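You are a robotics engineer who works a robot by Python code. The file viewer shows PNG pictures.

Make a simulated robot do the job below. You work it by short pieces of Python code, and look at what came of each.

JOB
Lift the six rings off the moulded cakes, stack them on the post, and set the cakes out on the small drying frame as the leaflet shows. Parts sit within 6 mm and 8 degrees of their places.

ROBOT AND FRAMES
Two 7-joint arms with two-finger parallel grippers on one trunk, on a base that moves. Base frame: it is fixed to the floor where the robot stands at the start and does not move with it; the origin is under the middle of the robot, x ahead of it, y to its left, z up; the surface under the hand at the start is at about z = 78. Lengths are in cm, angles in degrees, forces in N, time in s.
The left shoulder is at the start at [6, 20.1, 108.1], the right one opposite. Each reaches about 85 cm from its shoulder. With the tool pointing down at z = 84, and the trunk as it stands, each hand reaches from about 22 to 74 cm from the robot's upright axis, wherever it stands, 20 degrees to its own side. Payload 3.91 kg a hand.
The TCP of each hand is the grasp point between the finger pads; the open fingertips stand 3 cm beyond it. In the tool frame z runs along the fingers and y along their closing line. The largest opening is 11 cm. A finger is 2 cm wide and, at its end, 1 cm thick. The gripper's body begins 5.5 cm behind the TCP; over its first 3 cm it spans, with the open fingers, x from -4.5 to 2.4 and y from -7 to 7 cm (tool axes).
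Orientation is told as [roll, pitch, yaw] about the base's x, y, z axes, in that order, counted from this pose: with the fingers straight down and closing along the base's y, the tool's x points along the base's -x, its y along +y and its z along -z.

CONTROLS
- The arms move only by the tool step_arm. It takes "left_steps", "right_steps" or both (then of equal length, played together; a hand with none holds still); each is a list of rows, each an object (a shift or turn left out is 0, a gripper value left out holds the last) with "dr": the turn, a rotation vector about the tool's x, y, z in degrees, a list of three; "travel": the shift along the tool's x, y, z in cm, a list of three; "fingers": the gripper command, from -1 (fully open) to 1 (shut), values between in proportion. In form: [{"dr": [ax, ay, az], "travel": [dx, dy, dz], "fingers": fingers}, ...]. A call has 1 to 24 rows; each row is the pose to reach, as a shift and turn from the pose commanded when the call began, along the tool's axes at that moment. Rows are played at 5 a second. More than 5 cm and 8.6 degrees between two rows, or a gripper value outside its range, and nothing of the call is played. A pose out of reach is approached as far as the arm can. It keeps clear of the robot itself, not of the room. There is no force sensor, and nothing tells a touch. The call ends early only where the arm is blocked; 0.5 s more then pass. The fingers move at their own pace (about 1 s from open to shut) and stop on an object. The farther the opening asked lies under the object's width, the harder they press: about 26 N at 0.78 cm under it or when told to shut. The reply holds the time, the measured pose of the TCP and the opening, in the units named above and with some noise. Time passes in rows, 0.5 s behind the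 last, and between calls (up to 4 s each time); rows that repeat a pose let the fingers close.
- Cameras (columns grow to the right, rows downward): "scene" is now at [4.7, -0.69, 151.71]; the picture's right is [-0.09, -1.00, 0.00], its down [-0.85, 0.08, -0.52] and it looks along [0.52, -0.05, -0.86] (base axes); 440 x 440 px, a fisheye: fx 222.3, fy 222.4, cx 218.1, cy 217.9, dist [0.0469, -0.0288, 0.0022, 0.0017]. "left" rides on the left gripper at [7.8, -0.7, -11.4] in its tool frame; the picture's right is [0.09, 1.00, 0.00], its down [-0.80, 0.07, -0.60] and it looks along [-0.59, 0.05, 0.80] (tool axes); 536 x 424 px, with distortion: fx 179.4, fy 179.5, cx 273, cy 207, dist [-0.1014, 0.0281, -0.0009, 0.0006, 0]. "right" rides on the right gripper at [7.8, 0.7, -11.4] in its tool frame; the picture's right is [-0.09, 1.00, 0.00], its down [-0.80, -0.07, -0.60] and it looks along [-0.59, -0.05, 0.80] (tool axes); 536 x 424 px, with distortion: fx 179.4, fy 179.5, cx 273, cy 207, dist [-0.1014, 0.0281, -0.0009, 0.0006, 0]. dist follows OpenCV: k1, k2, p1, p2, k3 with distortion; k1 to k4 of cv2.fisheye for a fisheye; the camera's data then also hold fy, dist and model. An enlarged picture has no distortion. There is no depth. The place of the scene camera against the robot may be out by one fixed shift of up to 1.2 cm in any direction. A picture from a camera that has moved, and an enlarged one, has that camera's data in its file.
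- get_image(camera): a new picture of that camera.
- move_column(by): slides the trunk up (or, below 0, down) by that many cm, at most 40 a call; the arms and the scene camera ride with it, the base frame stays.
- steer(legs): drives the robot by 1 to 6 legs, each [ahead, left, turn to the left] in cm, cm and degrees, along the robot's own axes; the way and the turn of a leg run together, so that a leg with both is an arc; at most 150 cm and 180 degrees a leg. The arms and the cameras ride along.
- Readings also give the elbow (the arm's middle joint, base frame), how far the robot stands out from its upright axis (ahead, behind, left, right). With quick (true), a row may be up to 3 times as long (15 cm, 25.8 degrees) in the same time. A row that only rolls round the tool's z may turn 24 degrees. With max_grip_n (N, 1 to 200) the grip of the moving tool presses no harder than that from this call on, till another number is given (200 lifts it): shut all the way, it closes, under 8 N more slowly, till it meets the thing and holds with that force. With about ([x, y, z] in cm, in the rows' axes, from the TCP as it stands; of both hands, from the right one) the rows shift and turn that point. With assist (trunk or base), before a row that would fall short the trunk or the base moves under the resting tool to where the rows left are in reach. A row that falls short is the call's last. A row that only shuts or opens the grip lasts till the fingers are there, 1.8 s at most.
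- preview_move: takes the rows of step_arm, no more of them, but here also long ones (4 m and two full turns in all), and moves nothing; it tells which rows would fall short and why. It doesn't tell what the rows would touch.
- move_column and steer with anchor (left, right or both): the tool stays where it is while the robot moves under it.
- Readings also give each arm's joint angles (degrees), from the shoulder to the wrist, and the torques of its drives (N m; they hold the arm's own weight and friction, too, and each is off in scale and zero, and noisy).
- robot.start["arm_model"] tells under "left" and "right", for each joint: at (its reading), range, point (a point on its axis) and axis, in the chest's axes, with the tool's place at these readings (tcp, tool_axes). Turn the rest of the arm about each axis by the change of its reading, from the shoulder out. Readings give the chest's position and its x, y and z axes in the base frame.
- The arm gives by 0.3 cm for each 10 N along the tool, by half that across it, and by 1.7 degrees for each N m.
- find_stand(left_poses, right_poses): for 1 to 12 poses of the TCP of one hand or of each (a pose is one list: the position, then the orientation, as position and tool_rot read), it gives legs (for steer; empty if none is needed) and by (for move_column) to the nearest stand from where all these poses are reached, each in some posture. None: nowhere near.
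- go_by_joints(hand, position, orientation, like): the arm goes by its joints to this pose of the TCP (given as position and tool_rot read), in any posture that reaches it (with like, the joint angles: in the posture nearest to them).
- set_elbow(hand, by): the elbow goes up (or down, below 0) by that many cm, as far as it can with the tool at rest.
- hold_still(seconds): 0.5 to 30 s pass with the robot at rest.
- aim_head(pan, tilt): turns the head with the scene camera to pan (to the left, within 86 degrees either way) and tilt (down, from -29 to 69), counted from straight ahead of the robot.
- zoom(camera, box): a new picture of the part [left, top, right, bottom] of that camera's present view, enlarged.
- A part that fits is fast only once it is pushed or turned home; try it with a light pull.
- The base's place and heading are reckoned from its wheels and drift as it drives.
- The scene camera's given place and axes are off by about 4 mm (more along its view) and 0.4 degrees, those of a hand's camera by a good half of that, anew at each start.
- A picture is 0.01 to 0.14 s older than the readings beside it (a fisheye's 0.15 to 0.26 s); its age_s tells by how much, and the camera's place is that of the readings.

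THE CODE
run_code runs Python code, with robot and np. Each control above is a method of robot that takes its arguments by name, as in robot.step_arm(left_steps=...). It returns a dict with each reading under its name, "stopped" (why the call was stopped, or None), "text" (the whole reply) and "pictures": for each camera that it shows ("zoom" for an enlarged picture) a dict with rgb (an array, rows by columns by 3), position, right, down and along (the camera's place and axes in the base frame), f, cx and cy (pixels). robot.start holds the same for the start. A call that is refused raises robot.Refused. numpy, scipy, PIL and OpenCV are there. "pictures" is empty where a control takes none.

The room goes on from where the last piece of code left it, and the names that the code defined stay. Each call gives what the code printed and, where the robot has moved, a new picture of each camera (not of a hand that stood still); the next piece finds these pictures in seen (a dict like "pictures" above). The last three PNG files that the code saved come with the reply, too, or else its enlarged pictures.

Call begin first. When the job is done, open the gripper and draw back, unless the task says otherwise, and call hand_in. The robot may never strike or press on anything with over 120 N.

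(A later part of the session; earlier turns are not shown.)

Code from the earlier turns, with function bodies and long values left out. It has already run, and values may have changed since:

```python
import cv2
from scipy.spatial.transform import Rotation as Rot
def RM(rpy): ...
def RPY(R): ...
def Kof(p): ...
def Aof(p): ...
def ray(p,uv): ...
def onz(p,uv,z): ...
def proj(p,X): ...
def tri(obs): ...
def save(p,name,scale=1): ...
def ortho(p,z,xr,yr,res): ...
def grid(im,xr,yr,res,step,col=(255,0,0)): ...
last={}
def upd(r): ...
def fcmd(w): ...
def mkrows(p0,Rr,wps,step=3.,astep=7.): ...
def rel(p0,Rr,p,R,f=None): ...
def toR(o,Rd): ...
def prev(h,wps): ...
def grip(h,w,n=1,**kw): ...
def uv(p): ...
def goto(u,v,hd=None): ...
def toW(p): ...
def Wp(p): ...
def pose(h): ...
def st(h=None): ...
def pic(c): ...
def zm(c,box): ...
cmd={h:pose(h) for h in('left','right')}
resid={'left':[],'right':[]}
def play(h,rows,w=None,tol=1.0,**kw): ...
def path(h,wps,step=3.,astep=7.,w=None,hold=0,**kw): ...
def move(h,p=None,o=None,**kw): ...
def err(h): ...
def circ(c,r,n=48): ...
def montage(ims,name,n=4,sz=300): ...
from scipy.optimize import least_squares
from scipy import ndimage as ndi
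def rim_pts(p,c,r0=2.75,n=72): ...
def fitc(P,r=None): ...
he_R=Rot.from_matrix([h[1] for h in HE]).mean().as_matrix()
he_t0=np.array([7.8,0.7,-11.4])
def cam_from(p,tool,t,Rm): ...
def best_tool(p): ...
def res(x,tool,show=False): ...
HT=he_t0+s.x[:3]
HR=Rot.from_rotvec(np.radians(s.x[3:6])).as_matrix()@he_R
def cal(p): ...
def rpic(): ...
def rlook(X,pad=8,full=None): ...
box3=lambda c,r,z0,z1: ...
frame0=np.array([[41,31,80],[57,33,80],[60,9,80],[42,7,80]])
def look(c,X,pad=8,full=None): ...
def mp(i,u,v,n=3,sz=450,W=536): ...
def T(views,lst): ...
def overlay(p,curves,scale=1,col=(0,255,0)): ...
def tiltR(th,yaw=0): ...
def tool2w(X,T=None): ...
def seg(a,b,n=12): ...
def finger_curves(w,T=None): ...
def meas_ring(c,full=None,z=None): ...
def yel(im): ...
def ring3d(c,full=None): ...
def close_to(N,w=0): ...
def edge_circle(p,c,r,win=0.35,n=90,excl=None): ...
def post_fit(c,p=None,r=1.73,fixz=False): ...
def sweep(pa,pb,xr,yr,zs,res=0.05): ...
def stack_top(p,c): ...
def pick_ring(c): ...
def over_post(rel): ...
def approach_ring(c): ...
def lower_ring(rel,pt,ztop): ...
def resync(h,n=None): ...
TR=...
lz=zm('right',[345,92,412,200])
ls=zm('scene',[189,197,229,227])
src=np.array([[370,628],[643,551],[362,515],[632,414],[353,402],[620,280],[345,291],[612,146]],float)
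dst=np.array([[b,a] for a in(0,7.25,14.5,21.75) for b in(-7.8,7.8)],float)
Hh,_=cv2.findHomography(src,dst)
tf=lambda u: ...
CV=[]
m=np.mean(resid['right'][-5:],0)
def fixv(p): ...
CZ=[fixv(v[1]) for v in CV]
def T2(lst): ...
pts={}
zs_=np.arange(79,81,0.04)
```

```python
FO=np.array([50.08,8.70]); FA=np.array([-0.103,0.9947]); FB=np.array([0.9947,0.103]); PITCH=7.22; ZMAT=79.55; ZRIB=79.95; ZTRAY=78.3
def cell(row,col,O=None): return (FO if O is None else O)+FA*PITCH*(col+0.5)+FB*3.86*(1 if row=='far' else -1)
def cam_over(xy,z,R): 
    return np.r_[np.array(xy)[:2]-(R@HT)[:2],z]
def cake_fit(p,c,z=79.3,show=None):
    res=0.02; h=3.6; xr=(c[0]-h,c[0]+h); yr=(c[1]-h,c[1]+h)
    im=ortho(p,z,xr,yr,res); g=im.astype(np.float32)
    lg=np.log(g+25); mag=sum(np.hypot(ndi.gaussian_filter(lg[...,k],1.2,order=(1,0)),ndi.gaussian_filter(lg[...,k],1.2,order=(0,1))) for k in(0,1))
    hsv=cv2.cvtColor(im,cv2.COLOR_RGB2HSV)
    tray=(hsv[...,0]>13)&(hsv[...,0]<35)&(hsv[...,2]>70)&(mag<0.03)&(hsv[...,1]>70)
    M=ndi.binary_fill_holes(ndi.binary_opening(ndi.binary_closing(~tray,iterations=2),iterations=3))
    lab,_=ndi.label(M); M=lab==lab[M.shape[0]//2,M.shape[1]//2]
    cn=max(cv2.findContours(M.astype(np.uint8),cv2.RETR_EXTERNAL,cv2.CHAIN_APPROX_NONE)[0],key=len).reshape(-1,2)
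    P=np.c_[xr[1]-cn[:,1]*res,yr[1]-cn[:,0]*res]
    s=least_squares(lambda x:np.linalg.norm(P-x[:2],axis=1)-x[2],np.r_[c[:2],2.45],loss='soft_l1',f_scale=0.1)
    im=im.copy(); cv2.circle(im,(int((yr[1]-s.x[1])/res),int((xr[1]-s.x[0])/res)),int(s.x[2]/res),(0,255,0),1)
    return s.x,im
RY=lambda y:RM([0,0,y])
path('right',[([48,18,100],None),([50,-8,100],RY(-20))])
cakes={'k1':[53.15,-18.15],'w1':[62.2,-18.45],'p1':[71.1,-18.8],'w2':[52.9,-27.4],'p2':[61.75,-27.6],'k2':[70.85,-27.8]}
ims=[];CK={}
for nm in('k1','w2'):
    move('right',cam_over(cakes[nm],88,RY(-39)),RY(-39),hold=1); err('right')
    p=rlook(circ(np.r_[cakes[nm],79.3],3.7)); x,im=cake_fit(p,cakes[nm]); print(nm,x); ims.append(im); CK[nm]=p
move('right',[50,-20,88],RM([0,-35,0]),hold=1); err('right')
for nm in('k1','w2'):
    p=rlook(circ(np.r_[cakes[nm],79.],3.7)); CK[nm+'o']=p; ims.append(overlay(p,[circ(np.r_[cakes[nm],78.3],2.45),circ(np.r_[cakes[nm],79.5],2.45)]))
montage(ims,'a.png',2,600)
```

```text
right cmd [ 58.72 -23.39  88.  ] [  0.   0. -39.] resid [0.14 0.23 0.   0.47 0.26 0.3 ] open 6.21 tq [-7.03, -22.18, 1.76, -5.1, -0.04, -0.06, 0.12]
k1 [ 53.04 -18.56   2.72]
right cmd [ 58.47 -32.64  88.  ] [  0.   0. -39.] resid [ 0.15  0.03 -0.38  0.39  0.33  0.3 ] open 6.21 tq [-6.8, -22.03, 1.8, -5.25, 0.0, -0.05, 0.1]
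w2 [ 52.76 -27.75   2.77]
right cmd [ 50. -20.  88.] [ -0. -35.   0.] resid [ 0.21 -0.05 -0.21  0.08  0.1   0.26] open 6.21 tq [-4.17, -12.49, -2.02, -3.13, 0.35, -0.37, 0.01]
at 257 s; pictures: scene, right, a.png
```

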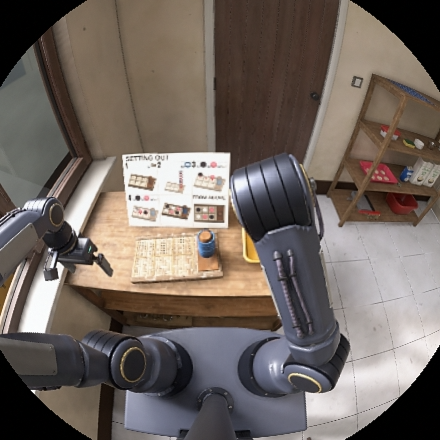

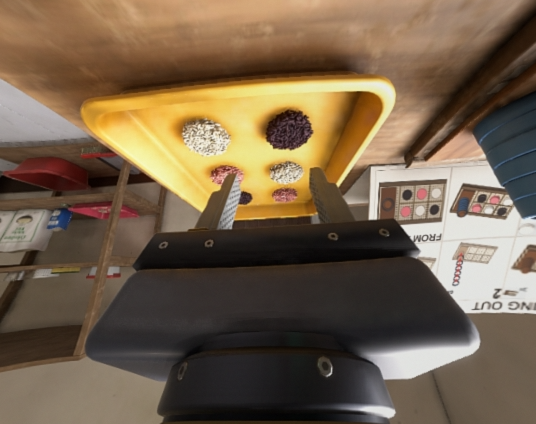

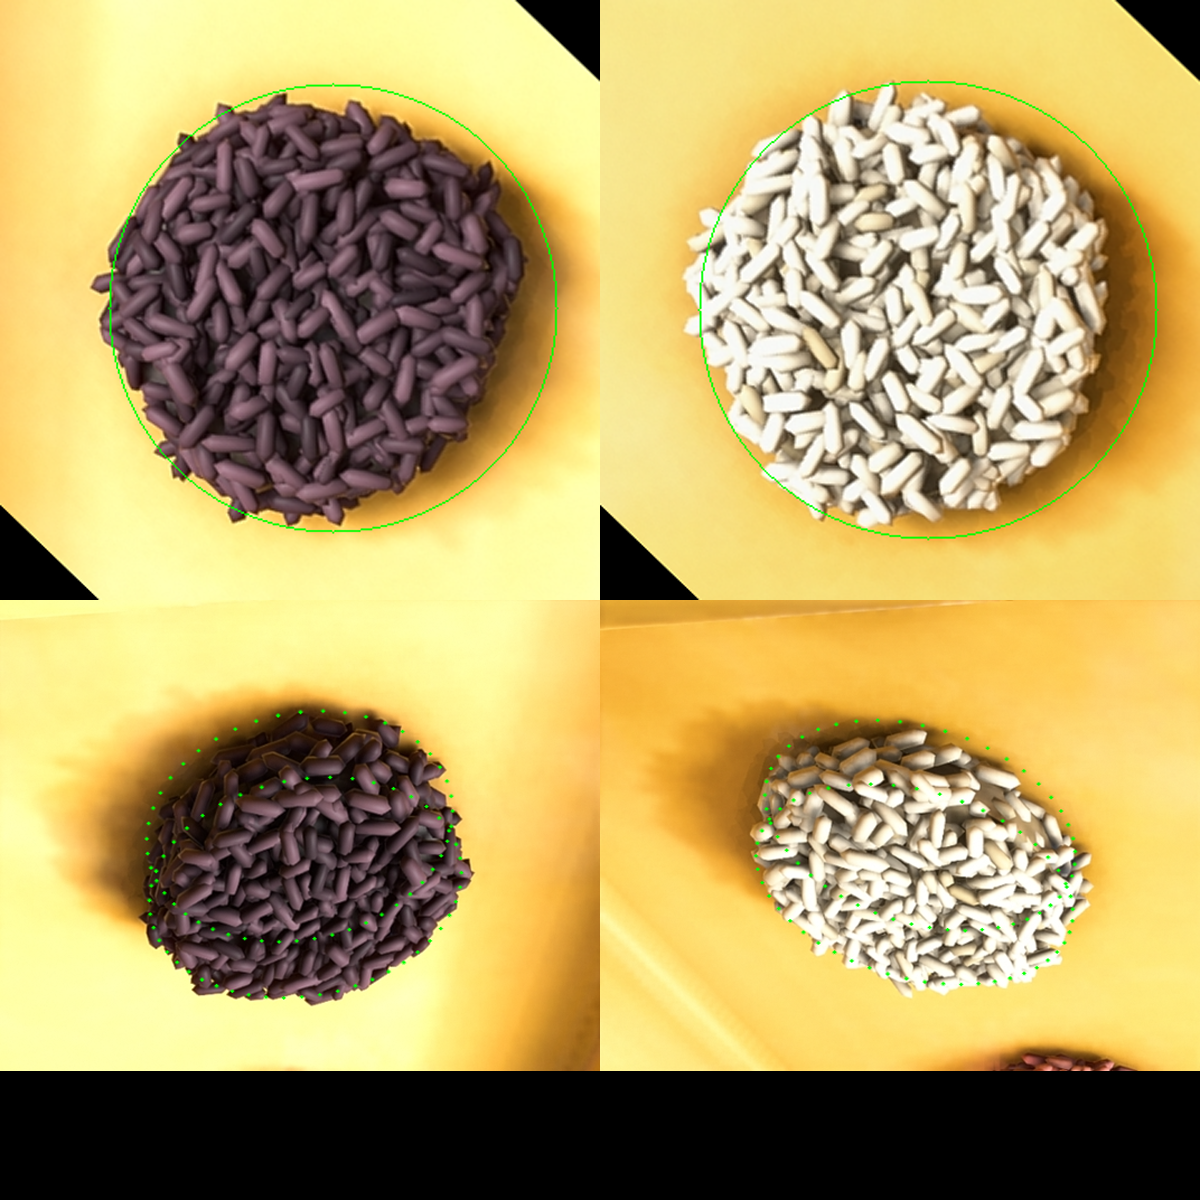

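```python
from scipy.optimize import minimize
def cake_fit(p,c,z=79.2,maskf=None):
    res=0.02; h=3.6; xr=(c[0]-h,c[0]+h); yr=(c[1]-h,c[1]+h)
    im=ortho(p,z,xr,yr,res); hsv=cv2.cvtColor(cv2.GaussianBlur(im,(0,0),1.2),cv2.COLOR_RGB2HSV)
    tray=(hsv[...,0]>=10)&(hsv[...,0]<35)&(hsv[...,1]>80)
    M=ndi.binary_opening(ndi.binary_fill_holes(ndi.binary_closing(~tray,iterations=3)),iterations=5)
    P=[]; rs=np.arange(1.9,3.0,res)
    for a in np.linspace(0,2*np.pi,180,endpoint=False):
        X=np.array(c[:2])+np.c_[rs*np.cos(a),rs*np.sin(a)]
        v=M[((xr[1]-X[:,0])/res).round().astype(int),((yr[1]-X[:,1])/res).round().astype(int)]
        if v[0] and not v.all(): P.append(X[np.argmin(v)])
    P=np.array(P)
    s=least_squares(lambda x:np.linalg.norm(P-x[:2],axis=1)-x[2],np.r_[c[:2],2.45],loss='soft_l1',f_scale=0.1)
    im=im.copy(); cv2.circle(im,(int((yr[1]-s.x[1])/res),int((xr[1]-s.x[0])/res)),int(s.x[2]/res),(0,255,0),1)
    return np.r_[s.x,len(P)],im
ims=[]
for nm in('k1','w2'):
    x,im=cake_fit(CK[nm],cakes[nm]); print(nm,x); ims.append(im)
def ribs(O,z,yaw=0):
    c,s_=np.cos(np.radians(yaw)),np.sin(np.radians(yaw)); Q=np.array([[c,-s_],[s_,c]]); A=Q@FA;B=Q@FB; C=O+FA*PITCH*1.5; O=C-A*PITCH*1.5
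    L=[O+A*a for a in np.arange(0.2,3*PITCH,0.15)]
    for k in range(4): L+=[O+A*PITCH*k+B*b for b in np.arange(-7.5,7.5,0.15) if abs(b)>0.4]
    L=np.array(L); return np.c_[L,np.full(len(L),z)]
def frame_fit(p,O=None,z=ZRIB-0.05,free=True):
    O=FO if O is None else O
    g=p['rgb'].astype(np.float32); Y=np.clip(((g[...,1]-g[...,2])-(g[...,0]-g[...,1]))/(g.sum(2)+60)*600-15,0,40)
    H,W=Y.shape; x=np.zeros(4)
    u=proj(p,ribs(O,z)); ok=(u[:,0]>15)&(u[:,0]<W-15)&(u[:,1]>15)&(u[:,1]<H-15)
    for sg in(5,2.5):
        Yb=ndi.gaussian_filter(Y,sg)
        def cost(x):
            u=proj(p,ribs(O+x[:2],z+x[2]*free,x[3])[ok]); return -ndi.map_coordinates(Yb,[u[:,1],u[:,0]],order=1,mode='nearest').mean()+0.3*x[2]**2+0.3*x[3]**2
        s=minimize(cost,x,method='Nelder-Mead',options=dict(initial_simplex=np.vstack([x,x+np.eye(4)*0.2]),xatol=0.005,fatol=0.002)); x=s.x
    return O+x[:2],z+x[2]*free,x[3],-s.fun
for p in CZ:
    O,z,yw,sc_=frame_fit(p); print(O,round(z,2),round(yw,2),round(sc_,1)); ims.append(overlay(p,[ribs(O,z,yw)[::3]],1,(255,0,0)))
montage(ims,'a.png',3,536)
```

```text
k1 [ 53.09 -18.27   2.44 180.  ]
w2 [ 52.82 -27.32   2.45 180.  ]
[50.09  8.7 ] 79.93 0.01 12.5
[50.04  8.68] 79.95 -0.04 12.2
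[50.08  8.57] 79.8 0.01 12.0
[49.99  8.57] 80.0 -0.02 12.3
at 257 s; pictures: a.png
```

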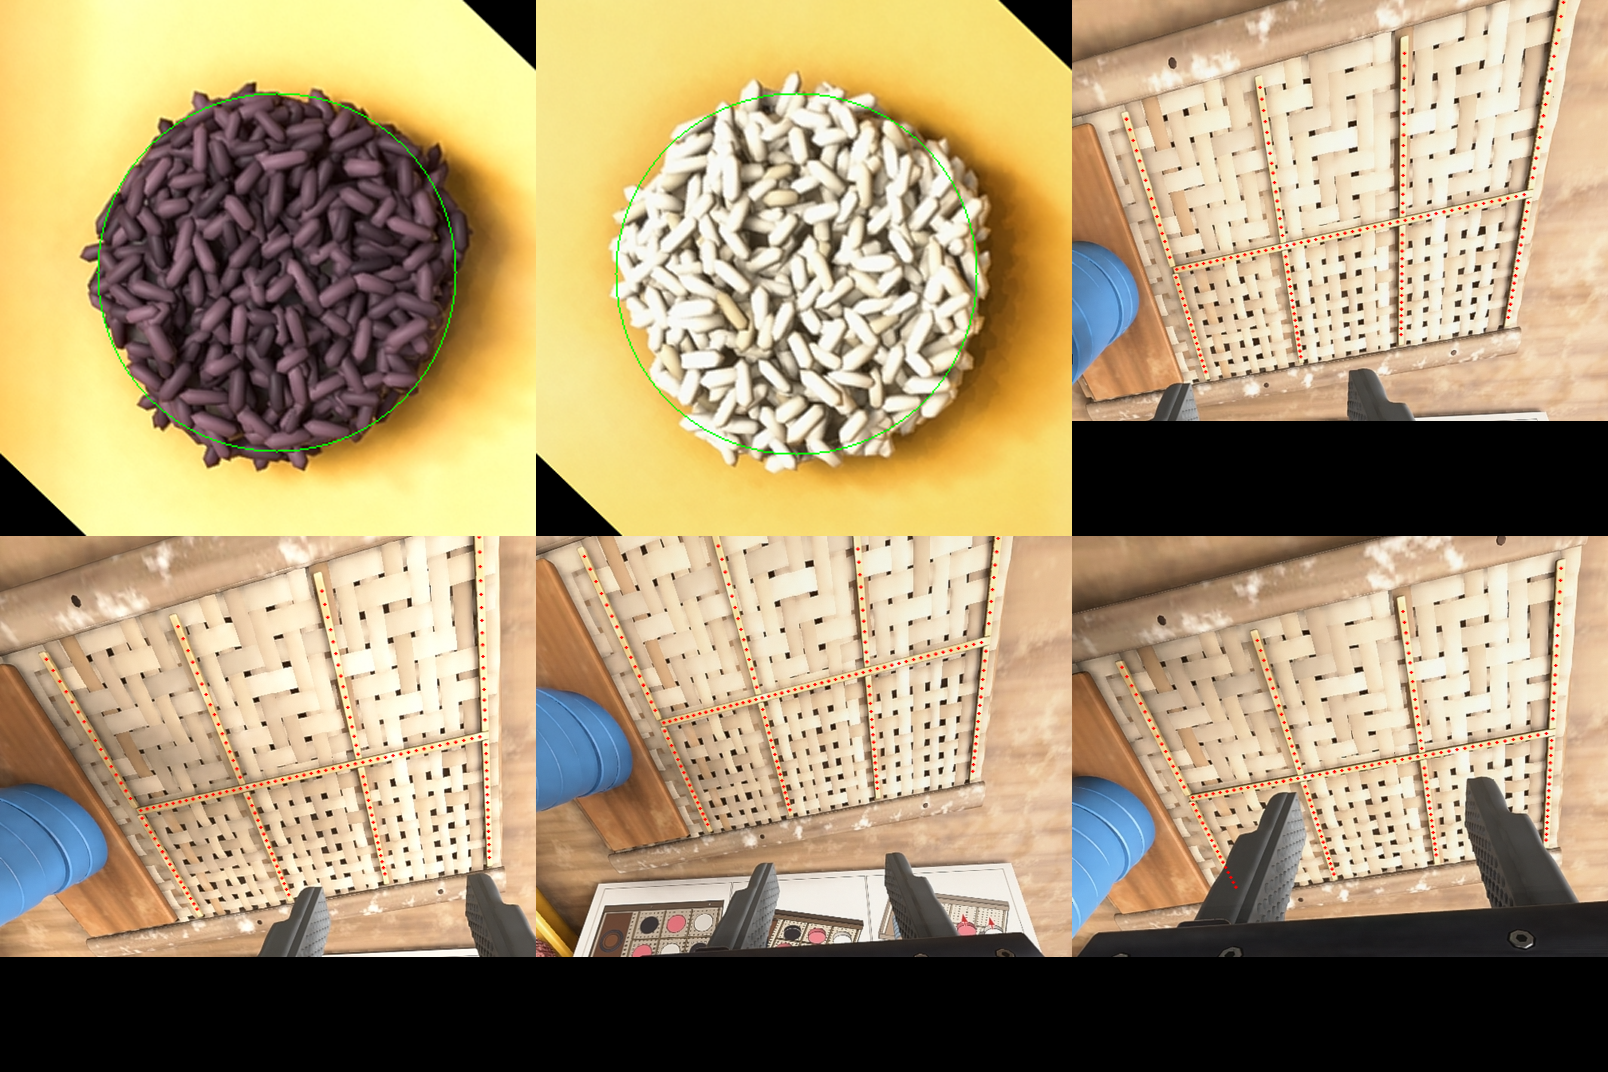

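```python
FO=np.array([50.05,8.63])
cmd['right']=(cmd['right'][0]+[0.1,0.05,-0.15],Rot.from_rotvec(np.radians([0.25,0.2,0.2])).as_matrix()@cmd['right'][1])
ZFLOOR=78.35
def zres(p):  # height error of the hand: mean of the TCP reading and the camera's reading
    Rk=p['rawA']@he_R.T; return 0.5*(p['meas'][0][2]+(p['rawpos']-Rk@he_t0)[2])-p['cmd'][0][2]
def cal(p):
    q=cam_from(p,p['cmd'],HT,HR)
    if 'rawpos' not in p: q['rawpos']=p['position']; q['rawA']=Aof(p)
    return q
def approach_cake(nm,yaw):
    R=RY(yaw); c=np.array(cakes[nm],float)
    move('right',np.r_[c,90],R,w=6.2)
    move('right',np.r_[c,84],R,step=1.5,hold=1)
    p=rlook(circ(np.r_[c,79],4.2)); dz=zres(p); x,im1=cake_fit(p,c,z=ZFLOOR+0.68-dz); print('above',x,'dz',round(dz,2))
    assert x[3]>100 and np.linalg.norm(x[:2]-c)<0.7
    c=x[:2]; move('right',np.r_[c,82.3-dz],R,step=0.6,hold=1)
    p=rlook(circ(np.r_[c,79],4.2)); dz=0.4*dz+0.6*zres(p); x,im2=cake_fit(p,c,z=ZFLOOR+0.68-dz); print('mid',x,'dz',round(dz,2))
    assert np.linalg.norm(x[:2]-c)<0.45
    c=0.25*c+0.75*x[:2]; move('right',np.r_[c,ZFLOOR+3.28-dz],R,step=0.3,hold=1); err('right')
    p=rlook(circ(np.r_[c,79],4.2)); dz=0.4*dz+0.6*zres(p); x,im3=cake_fit(p,c,z=ZFLOOR+0.68-dz); print('down',x,'off',x[:2]-c,'tip over floor',round(cmd['right'][0][2]+dz-3-ZFLOOR,2))
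    return x,dz,[im1,im3,p]
move('right',[52,-20,92],RY(-20))
x,dz,ims=approach_cake('k1',-39)
montage(ims+[look('scene',box3(np.r_[x[:2],0],5,78,84))],'a.png',2,600)
```

```text
above [ 53.16 -18.07   2.51 180.  ] dz -0.04
mid [ 53.16 -18.     2.5  180.  ] dz -0.04
right cmd [ 53.16 -18.02  81.67] [  0.   0. -39.] resid [ 0.01 -0.05 -0.06  0.    0.    0.1 ] open 6.21 tq [-6.15, -20.15, 1.65, -4.42, -0.01, -0.06, 0.11]
down [ 53.08 -18.06   2.52 180.  ] off [-0.08 -0.04] tip over floor 0.29
at 263 s; pictures: scene, right, a.png
```

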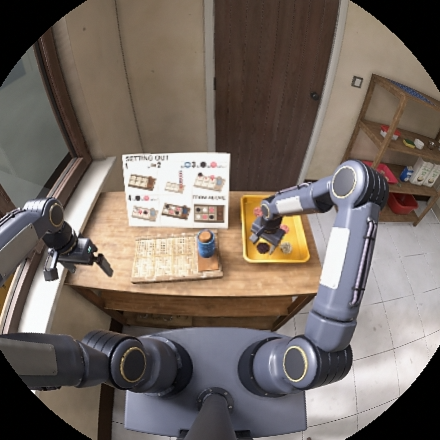

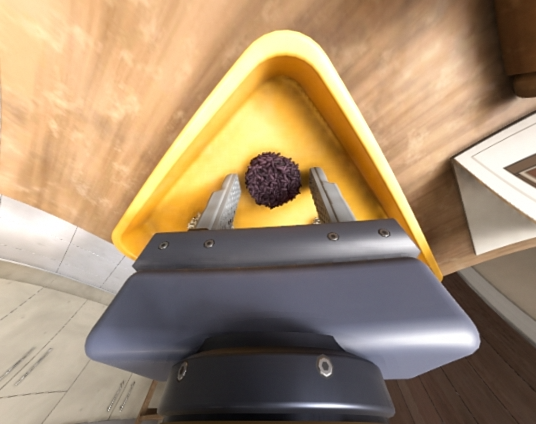

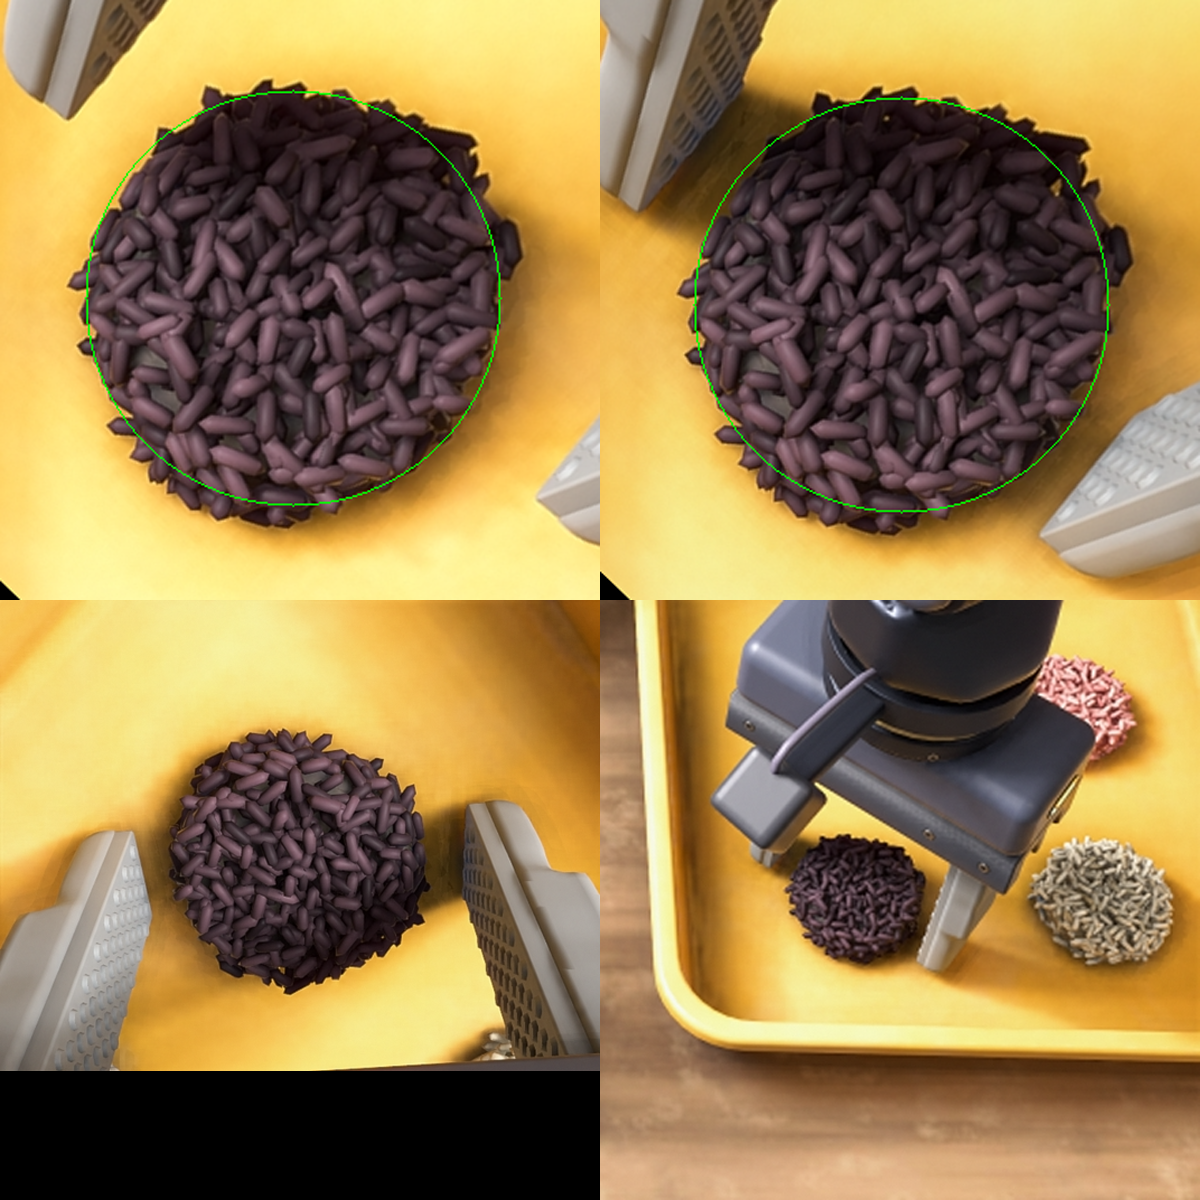

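```python
def grab_cake(x,dz):
    tip=cmd['right'][0][2]+dz-3-ZFLOOR
    close_to(2.5); assert 4.4<last['right_opening']<5.3
    c=cmd['right'][0][:2]
    p1=rlook(circ(np.r_[c,79],4.2)); x1,im1=cake_fit(p1,c,z=ZFLOOR+0.68-dz); print('gripped',x1[:2]-c,x1[2:])
    move('right',cmd['right'][0]+[0,0,4],step=0.6,hold=1)
    p2=rlook(circ(np.r_[c,83],4.2)); x2,im2=cake_fit(p2,c,z=ZFLOOR+4.68-dz); print('lifted',x2[:2]-c,x2[2:],'open',last['right_opening'])
    R=cmd['right'][1]; off=R.T@np.r_[x2[:2]-c,0]; off[1]*=0.3
    return dict(off=off,tip=tip),[p1,p2,look('scene',box3(np.r_[c,0],5,78,86))]
held,ims=grab_cake(x,dz); print(held); montage(ims,'a.png',3,536)
```

```text
opening 4.77
gripped [ 0.02 -0.02] [  2.58 159.  ]
lifted [ 0.02 -0.02] [  2.55 147.  ] open 4.77
{'off': array([-0.03, -0.  , -0.  ]), 'tip': np.float64(0.2886061921772267)}
at 268 s; pictures: scene, right, a.png
```

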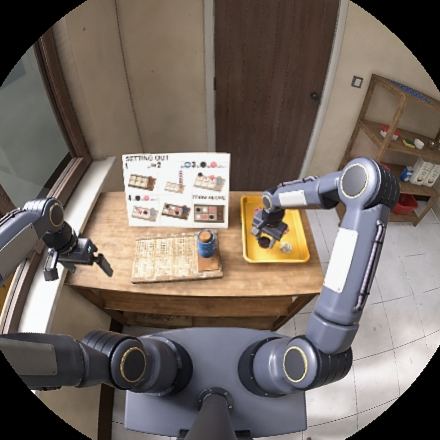

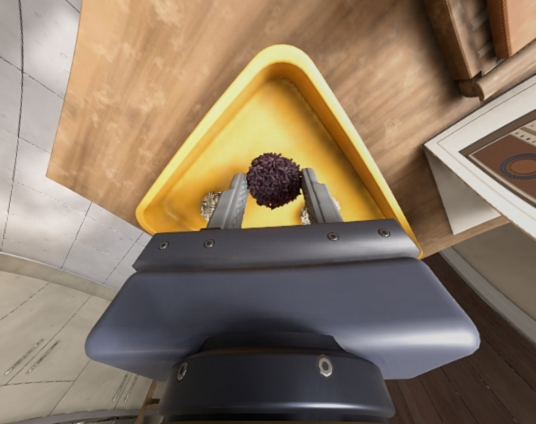

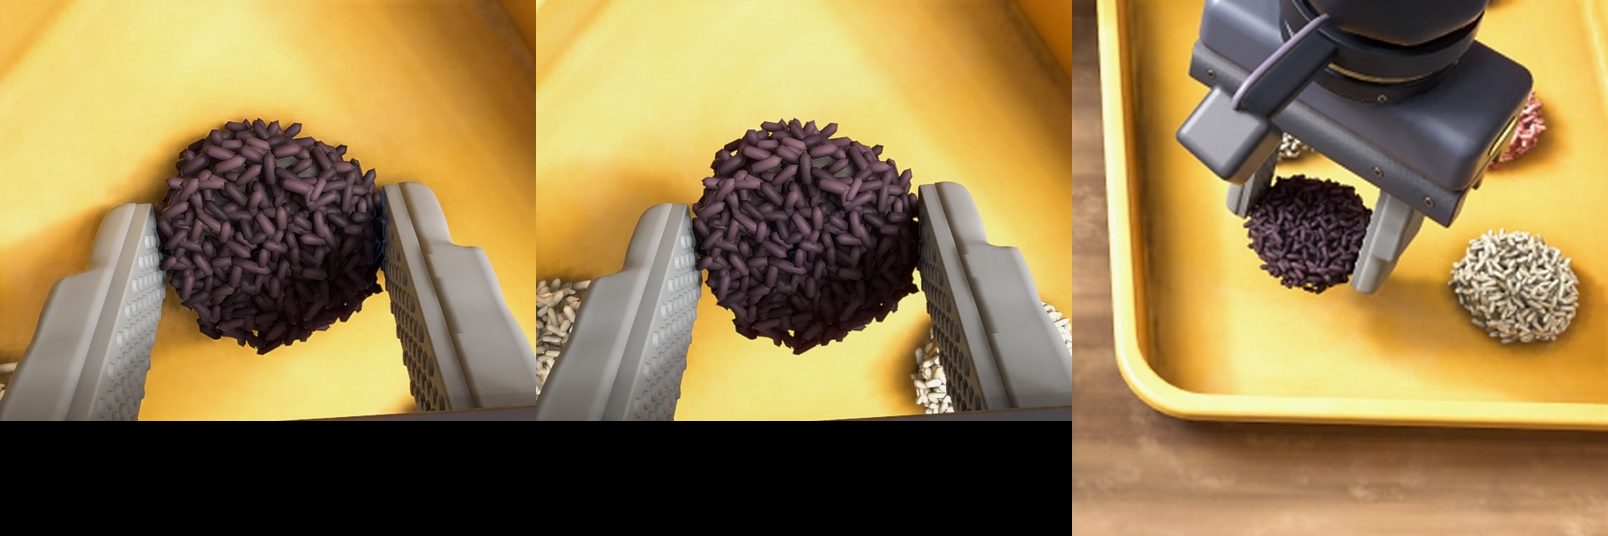

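```python
def fview(c): return rlook(np.array([[c[0]+a,c[1]+b,80] for a in(-9,6) for b in(-8,8)]),pad=4)
def hover_cake(held,row,col,yaw):
    R=RY(yaw); o=(R@held['off'])[:2]; q=cmd['right'][0]; t=cell(row,col)
    path('right',[(np.r_[q[:2],91],None),([min(q[0],52),-13,97.5],R),([51,min(t[1],14),97.5],R),(np.r_[t-o,97],R)],step=2.5)
    move('right',np.r_[t-o,85.5],R,step=1.5,hold=1); err('right')
    p=fview(t); O,z,yw,sc_=frame_fit(p); print('hover fit',O,round(z,2),round(yw,2),round(sc_,1),'dz',round(zres(p),2))
    assert sc_>5 and np.linalg.norm(O-FO)<0.6 and abs(z-79.92)<0.5
    t=cell(row,col,O); move('right',np.r_[t-o,z-0.42+3+held['tip']+0.7],R,step=0.6,hold=1)
    p=fview(t); O,z,yw,sc_=frame_fit(p,O,z); t=cell(row,col,O); print('low fit',O,round(z,2),round(yw,2),round(sc_,1),'dz',round(zres(p),2),'off',t-o-cmd['right'][0][:2])
    assert sc_>5 and np.linalg.norm(O-FO)<0.6 and abs(z-79.92)<0.5
    return t-o,z,O,overlay(p,[ribs(O,z,yw)[::3],circ(np.r_[t,z-0.42],2.45)],1.5,(255,0,0))
xy,zr,O,im=hover_cake(held,'far',2,-39)
montage([im,look('scene',box3(np.r_[xy,0],6,79,85))],'a.png',2,800)
```

```text
right cmd [52.01 27.   85.5 ] [  0.   0. -39.] resid [ 0.05  0.15 -0.01 -0.2  -0.09 -0.  ] open 4.77 tq [-6.08, -28.78, 0.74, -6.93, 0.08, 0.08, 0.07]
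hover fit [49.95  8.47] 79.83 0.04 7.9 dz 0.03
low fit [49.89  8.52] 79.89 -0.02 7.9 dz 0.08 off [-0.06  0.05]
at 277 s; pictures: scene, right, a.png
```

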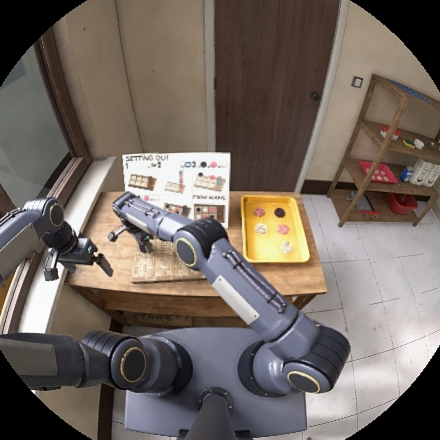

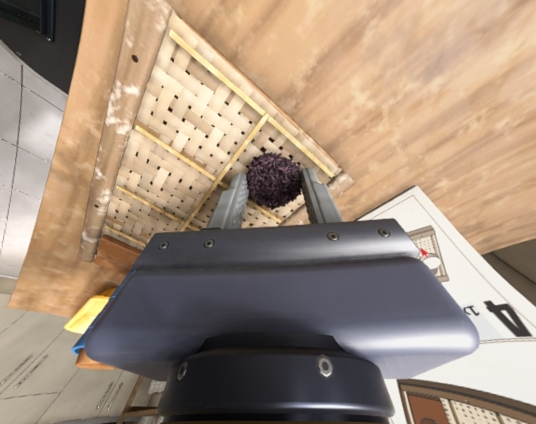

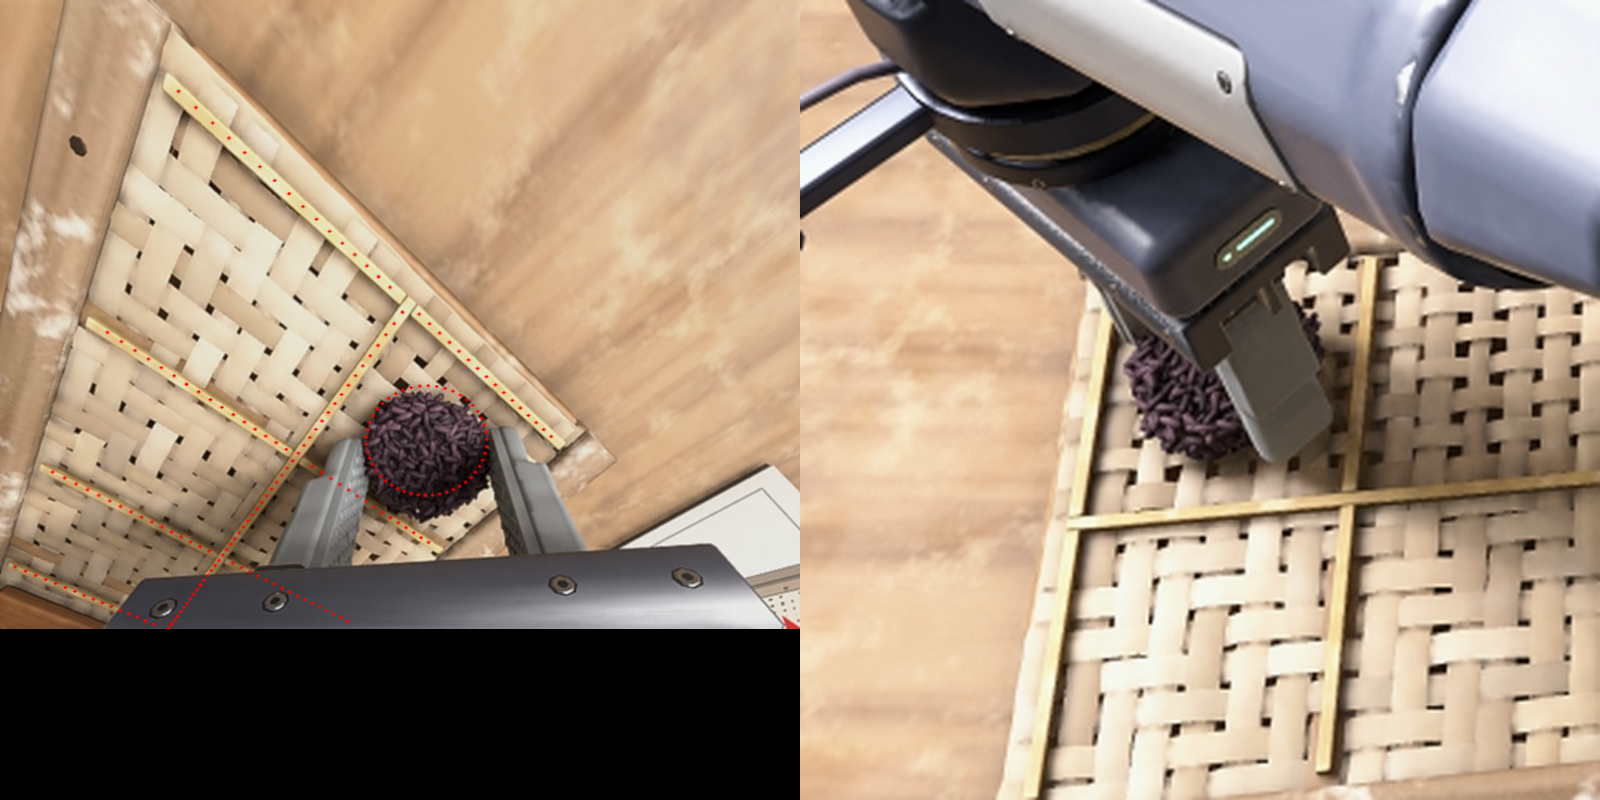

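```python
def check_cell(row,col,yaw=-39,z=89):
    t=cell(row,col); R=RY(yaw); move('right',cam_over(t,z,R),R,hold=1)
    p=fview(t); O,zr,yw,sc_=frame_fit(p); t=cell(row,col,O); p2=rlook(circ(np.r_[t,80.5],4.2))
    xr=(t[0]-4.5,t[0]+4.5); yr=(t[1]-4.5,t[1]+4.5); res=0.018
    im=ortho(p2,zr+0.55,xr,yr,res).copy(); n=im.shape[0]//2
    cv2.circle(im,(n,n),int(2.45/res),(0,255,0),1); cv2.circle(im,(n,n),int(3.05/res),(255,0,0),1)
    print('check fit',O,round(zr,2),round(yw,2),round(sc_,1)); return im
def set_cake(held,xy,zr,extra=0.0):
    move('right',np.r_[xy,zr-0.37+3+held['tip']+extra],step=0.2,hold=2); err('right')
    c=cmd['right'][0]; a=rlook(circ(c-[0,0,2.7],4.2))
    grip('right',5.8,n=3); print('open',last['right_opening']); b=rlook(circ(c-[0,0,2.7],4.2))
    move('right',c+[0,0,3],step=1.0); move('right',np.r_[c[:2],89],step=2)
    return [a,b]
ims=set_cake(held,xy,zr); ims.append(check_cell('far',2)); montage(ims,'a.png',3,536)
```

```text
right cmd [51.85 26.89 82.81] [  0.   0. -39.] resid [ 0.11  0.03  0.23 -0.13 -0.16 -0.  ] open 4.77 tq [-5.55, -25.38, 0.87, -5.69, 0.19, 0.06, 0.11]
open 5.73
check fit [49.85  8.49] 79.77 0.14 17.0
at 282 s; pictures: scene, right, a.png
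```

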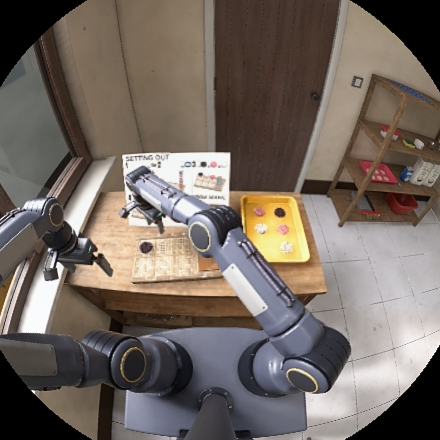

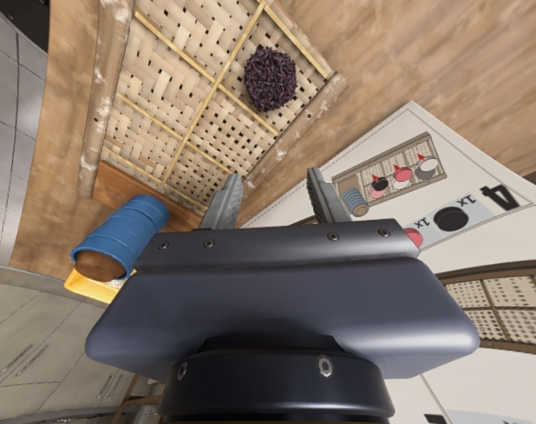

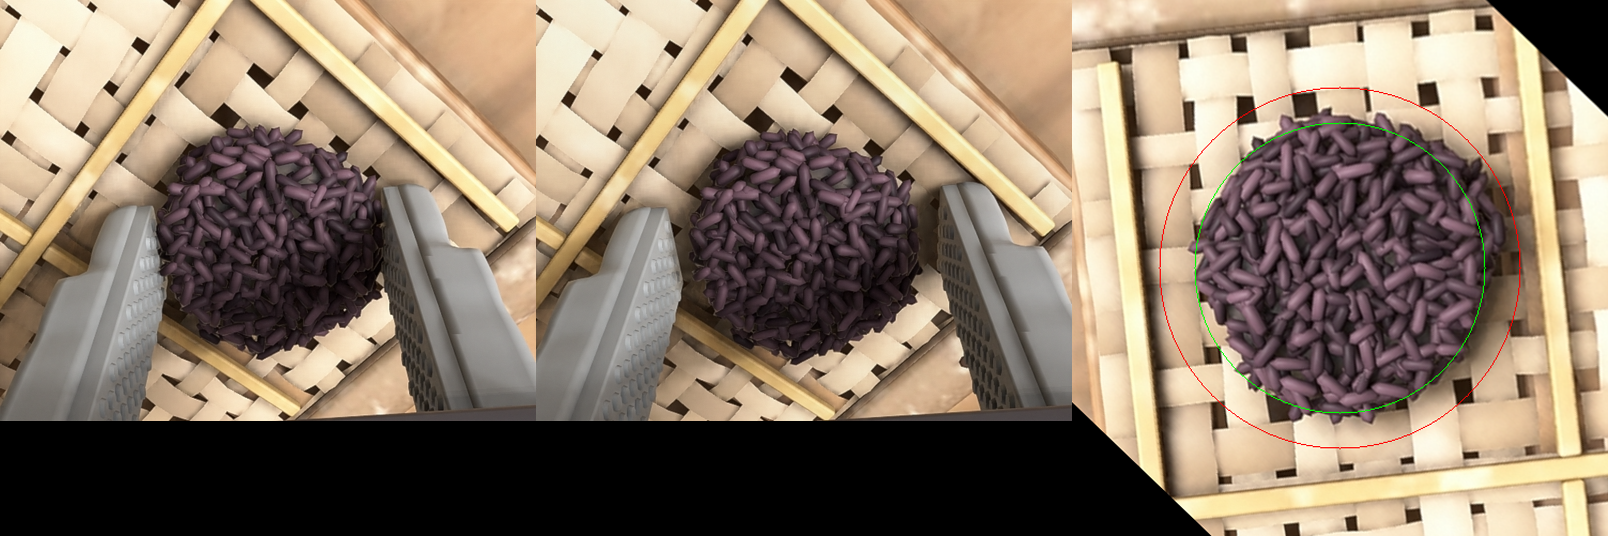

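```python
FO=np.array([49.95,8.55])
def to_tray(yaw):
    q=cmd['right'][0]; path('right',[(np.r_[q[:2],97.5],None),([52,min(q[1],10),97.5],None),([52,-14,97.5],RY(yaw))],w=6.2)
to_tray(-39)
x,dz,i1=approach_cake('w2',-39); assert np.linalg.norm(x[:2]-cmd['right'][0][:2])<0.3
held,i2=grab_cake(x,dz); print(held)
xy,zr,O,im=hover_cake(held,'far',1,-39)
montage([i1[1],i2[0],i2[1],im],'a.png',2,600)
```

```text
above [ 52.91 -27.25   2.5  180.  ] dz 0.06
mid [ 52.82 -27.28   2.5  180.  ] dz 0.1
right cmd [ 52.84 -27.27  81.53] [  0.   0. -39.] resid [ 0.15 -0.07 -0.01 -0.14 -0.01 -0.  ] open 6.17 tq [-6.03, -19.87, 1.53, -3.83, -0.05, -0.06, 0.11]
down [ 52.79 -27.3    2.51 176.  ] off [-0.06 -0.03] tip over floor 0.23
opening 4.74
gripped [-0.05  0.07] [  2.5 141. ]
lifted [-0.03  0.02] [  2.55 139.  ] open 4.74
{'off': array([ 0.04, -0.  ,  0.  ]), 'tip': np.float64(0.23217957661178446)}
right cmd [52.7 19.7 85.5] [  0.   0. -39.] resid [ 0.13  0.04 -0.17  0.14  0.01 -0.  ] open 4.74 tq [-6.91, -25.78, 1.68, -6.34, 0.12, -0.04, 0.11]
hover fit [49.79  8.63] 80.09 0.14 10.0 dz -0.17
low fit [49.84  8.56] 80.0 0.1 10.1 dz 0.02 off [ 0.04 -0.07]
at 305 s; pictures: scene, right, a.png
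```

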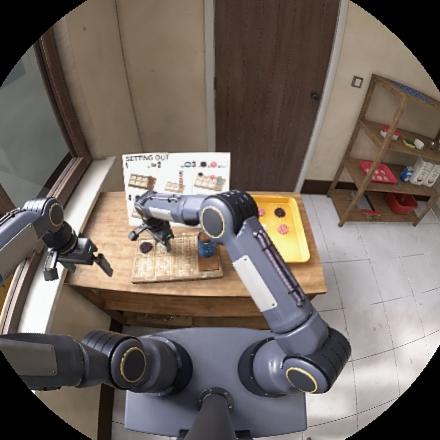

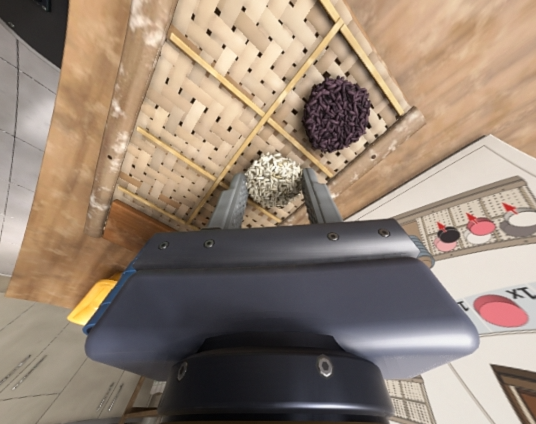

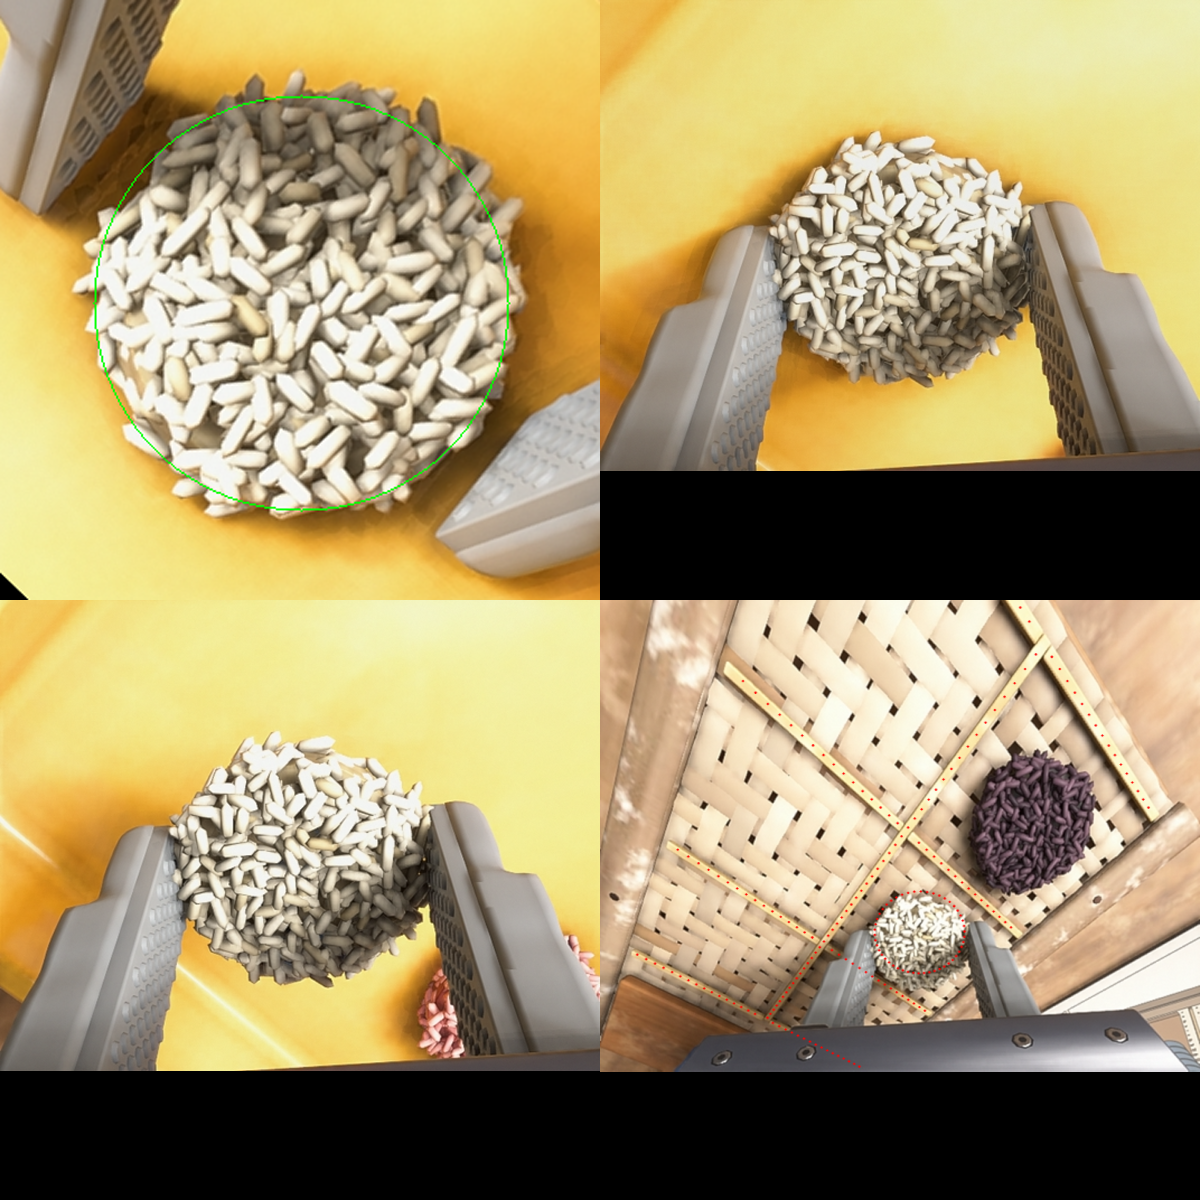

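```python
ims=set_cake(held,xy,zr,0.13); ims.append(check_cell('far',1)); montage(ims,'a.png',3,536)
t=cell('far',0); print(t)
prev('right',[([58,14,97.5],RY(-39)),([52,-14,97.5],RY(-129)),([62,-27.6,90],RY(-129)),([62,-27.6,81.5],RY(-129)),([52,-14,97.5],RY(-129)),(np.r_[t,97],RY(-129)),(np.r_[t,82.7],RY(-129))])
st('right')
```

```text
right cmd [52.59 19.71 83.  ] [  0.   0. -39.] resid [ 0.09  0.07  0.04  0.22 -0.05 -0.  ] open 4.77 tq [-5.53, -23.93, 1.29, -5.66, 0.0, -0.05, 0.05]
open 5.75
check fit [49.79  8.58] 79.95 0.14 9.0
[53.42 12.54]
every row is in reach
right [58.43 14.42 88.95] [  0.1   0.2 -39. ] open 5.76 j [-32.3, 76.1, 6.4, 46.3, -24.0, 71.1, 83.9] elb [ 37.13  -6.57 119.5 ]
t 311.6 base [113.83, -19.27, 169.8] chest [113.87, -19.59, 105.8] stopped None
at 312 s; pictures: scene, right, a.png
```

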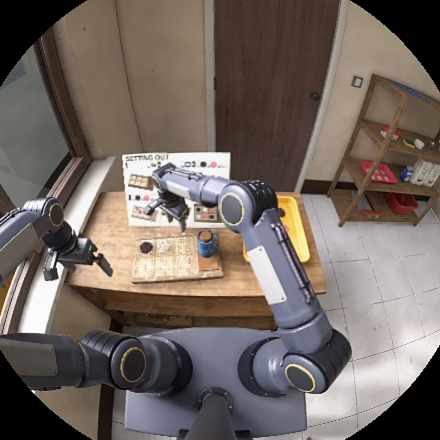

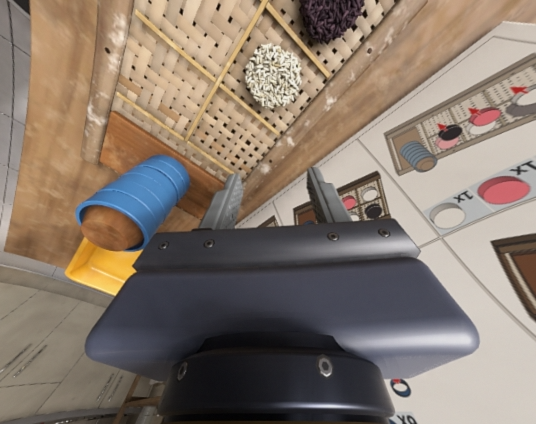

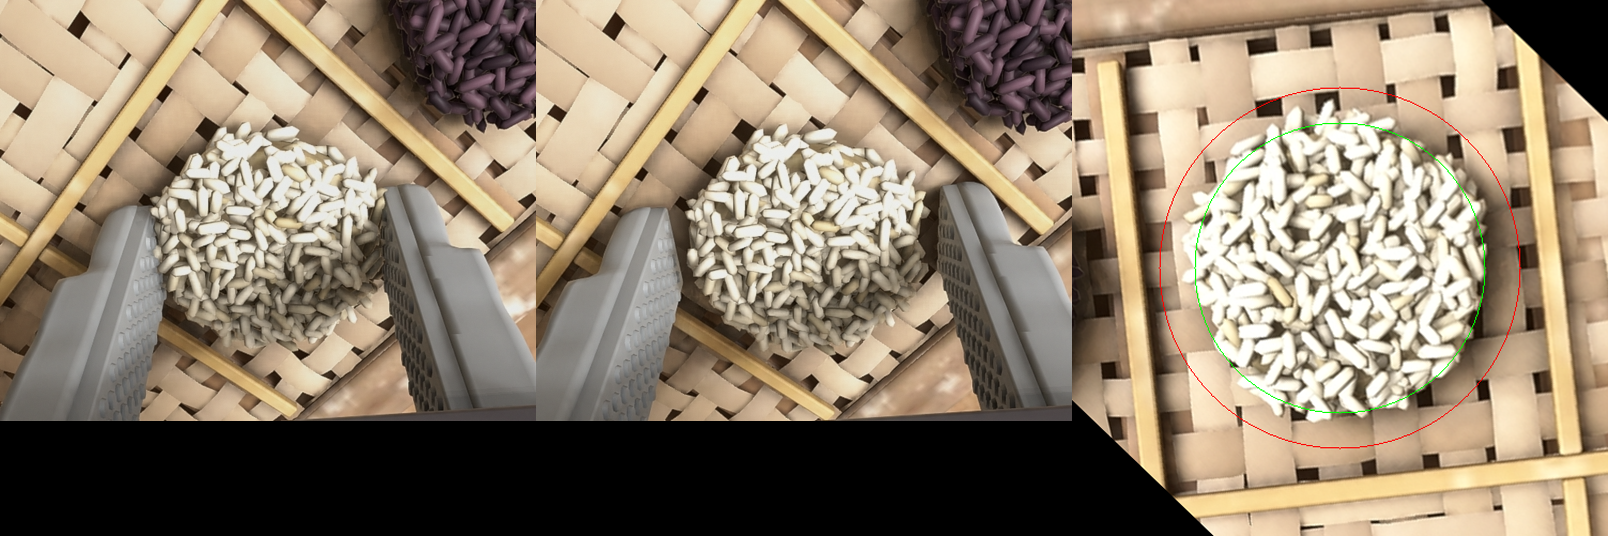

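```python
FO=np.array([49.88,8.58])
to_tray(-90)
x,dz,i1=approach_cake('p2',-123); assert np.linalg.norm(x[:2]-cmd['right'][0][:2])<0.3
held,i2=grab_cake(x,dz); print(held)
R=RY(-123); t=cell('far',0); q=cmd['right'][0]
path('right',[(np.r_[q[:2],91],None),([52,-13,97.5],R),([51,12,97.5],R),(np.r_[t,97],R)],step=2.5)
move('right',np.r_[t,88],step=1.5,hold=1); err('right'); st('right')
montage([i1[1],i2[0],i2[1],look('scene',box3(np.r_[t-[1,4],0],9,80,96))],'a.png',2,600)
```

```text
above [ 61.56 -27.6    2.57 180.  ] dz 0.04
mid [ 61.64 -27.6    2.59 180.  ] dz 0.01
right cmd [ 61.62 -27.6   81.62] [   0.    0. -123.] resid [ 0.03  0.05 -0.1  -0.05 -0.08 -0.2 ] open 6.19 tq [-7.64, -24.25, 0.55, -5.27, 0.05, -0.08, 0.11]
down [ 61.68 -27.59   2.58 180.  ] off [0.06 0.01] tip over floor 0.28
opening 4.8
gripped [0.04 0.12] [  2.6 147. ]
lifted [0.05 0.14] [  2.59 129.  ] open 4.8
{'off': array([ 0.14, -0.01,  0.  ]), 'tip': np.float64(0.276607706286768)}
right cmd [53.35 12.57 88.  ] [   0.    0. -123.] resid [ 0.05 -0.12 -0.07 -0.11  0.19 -0.3 ] open 4.8 tq [-5.99, -24.44, 0.66, -6.39, 0.02, -0.01, 0.05]
right [53.4  12.45 87.93] [  -0.1   -0.2 -123.3] open 4.8 j [-41.1, 68.6, -10.2, 65.5, -7.7, 58.6, 164.3] elb [ 33.36  -4.8  124.74]
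t 333.4 base [113.83, -19.27, 169.8] chest [113.91, -19.39, 106.07] stopped None
at 333 s; pictures: scene, right, a.png
```

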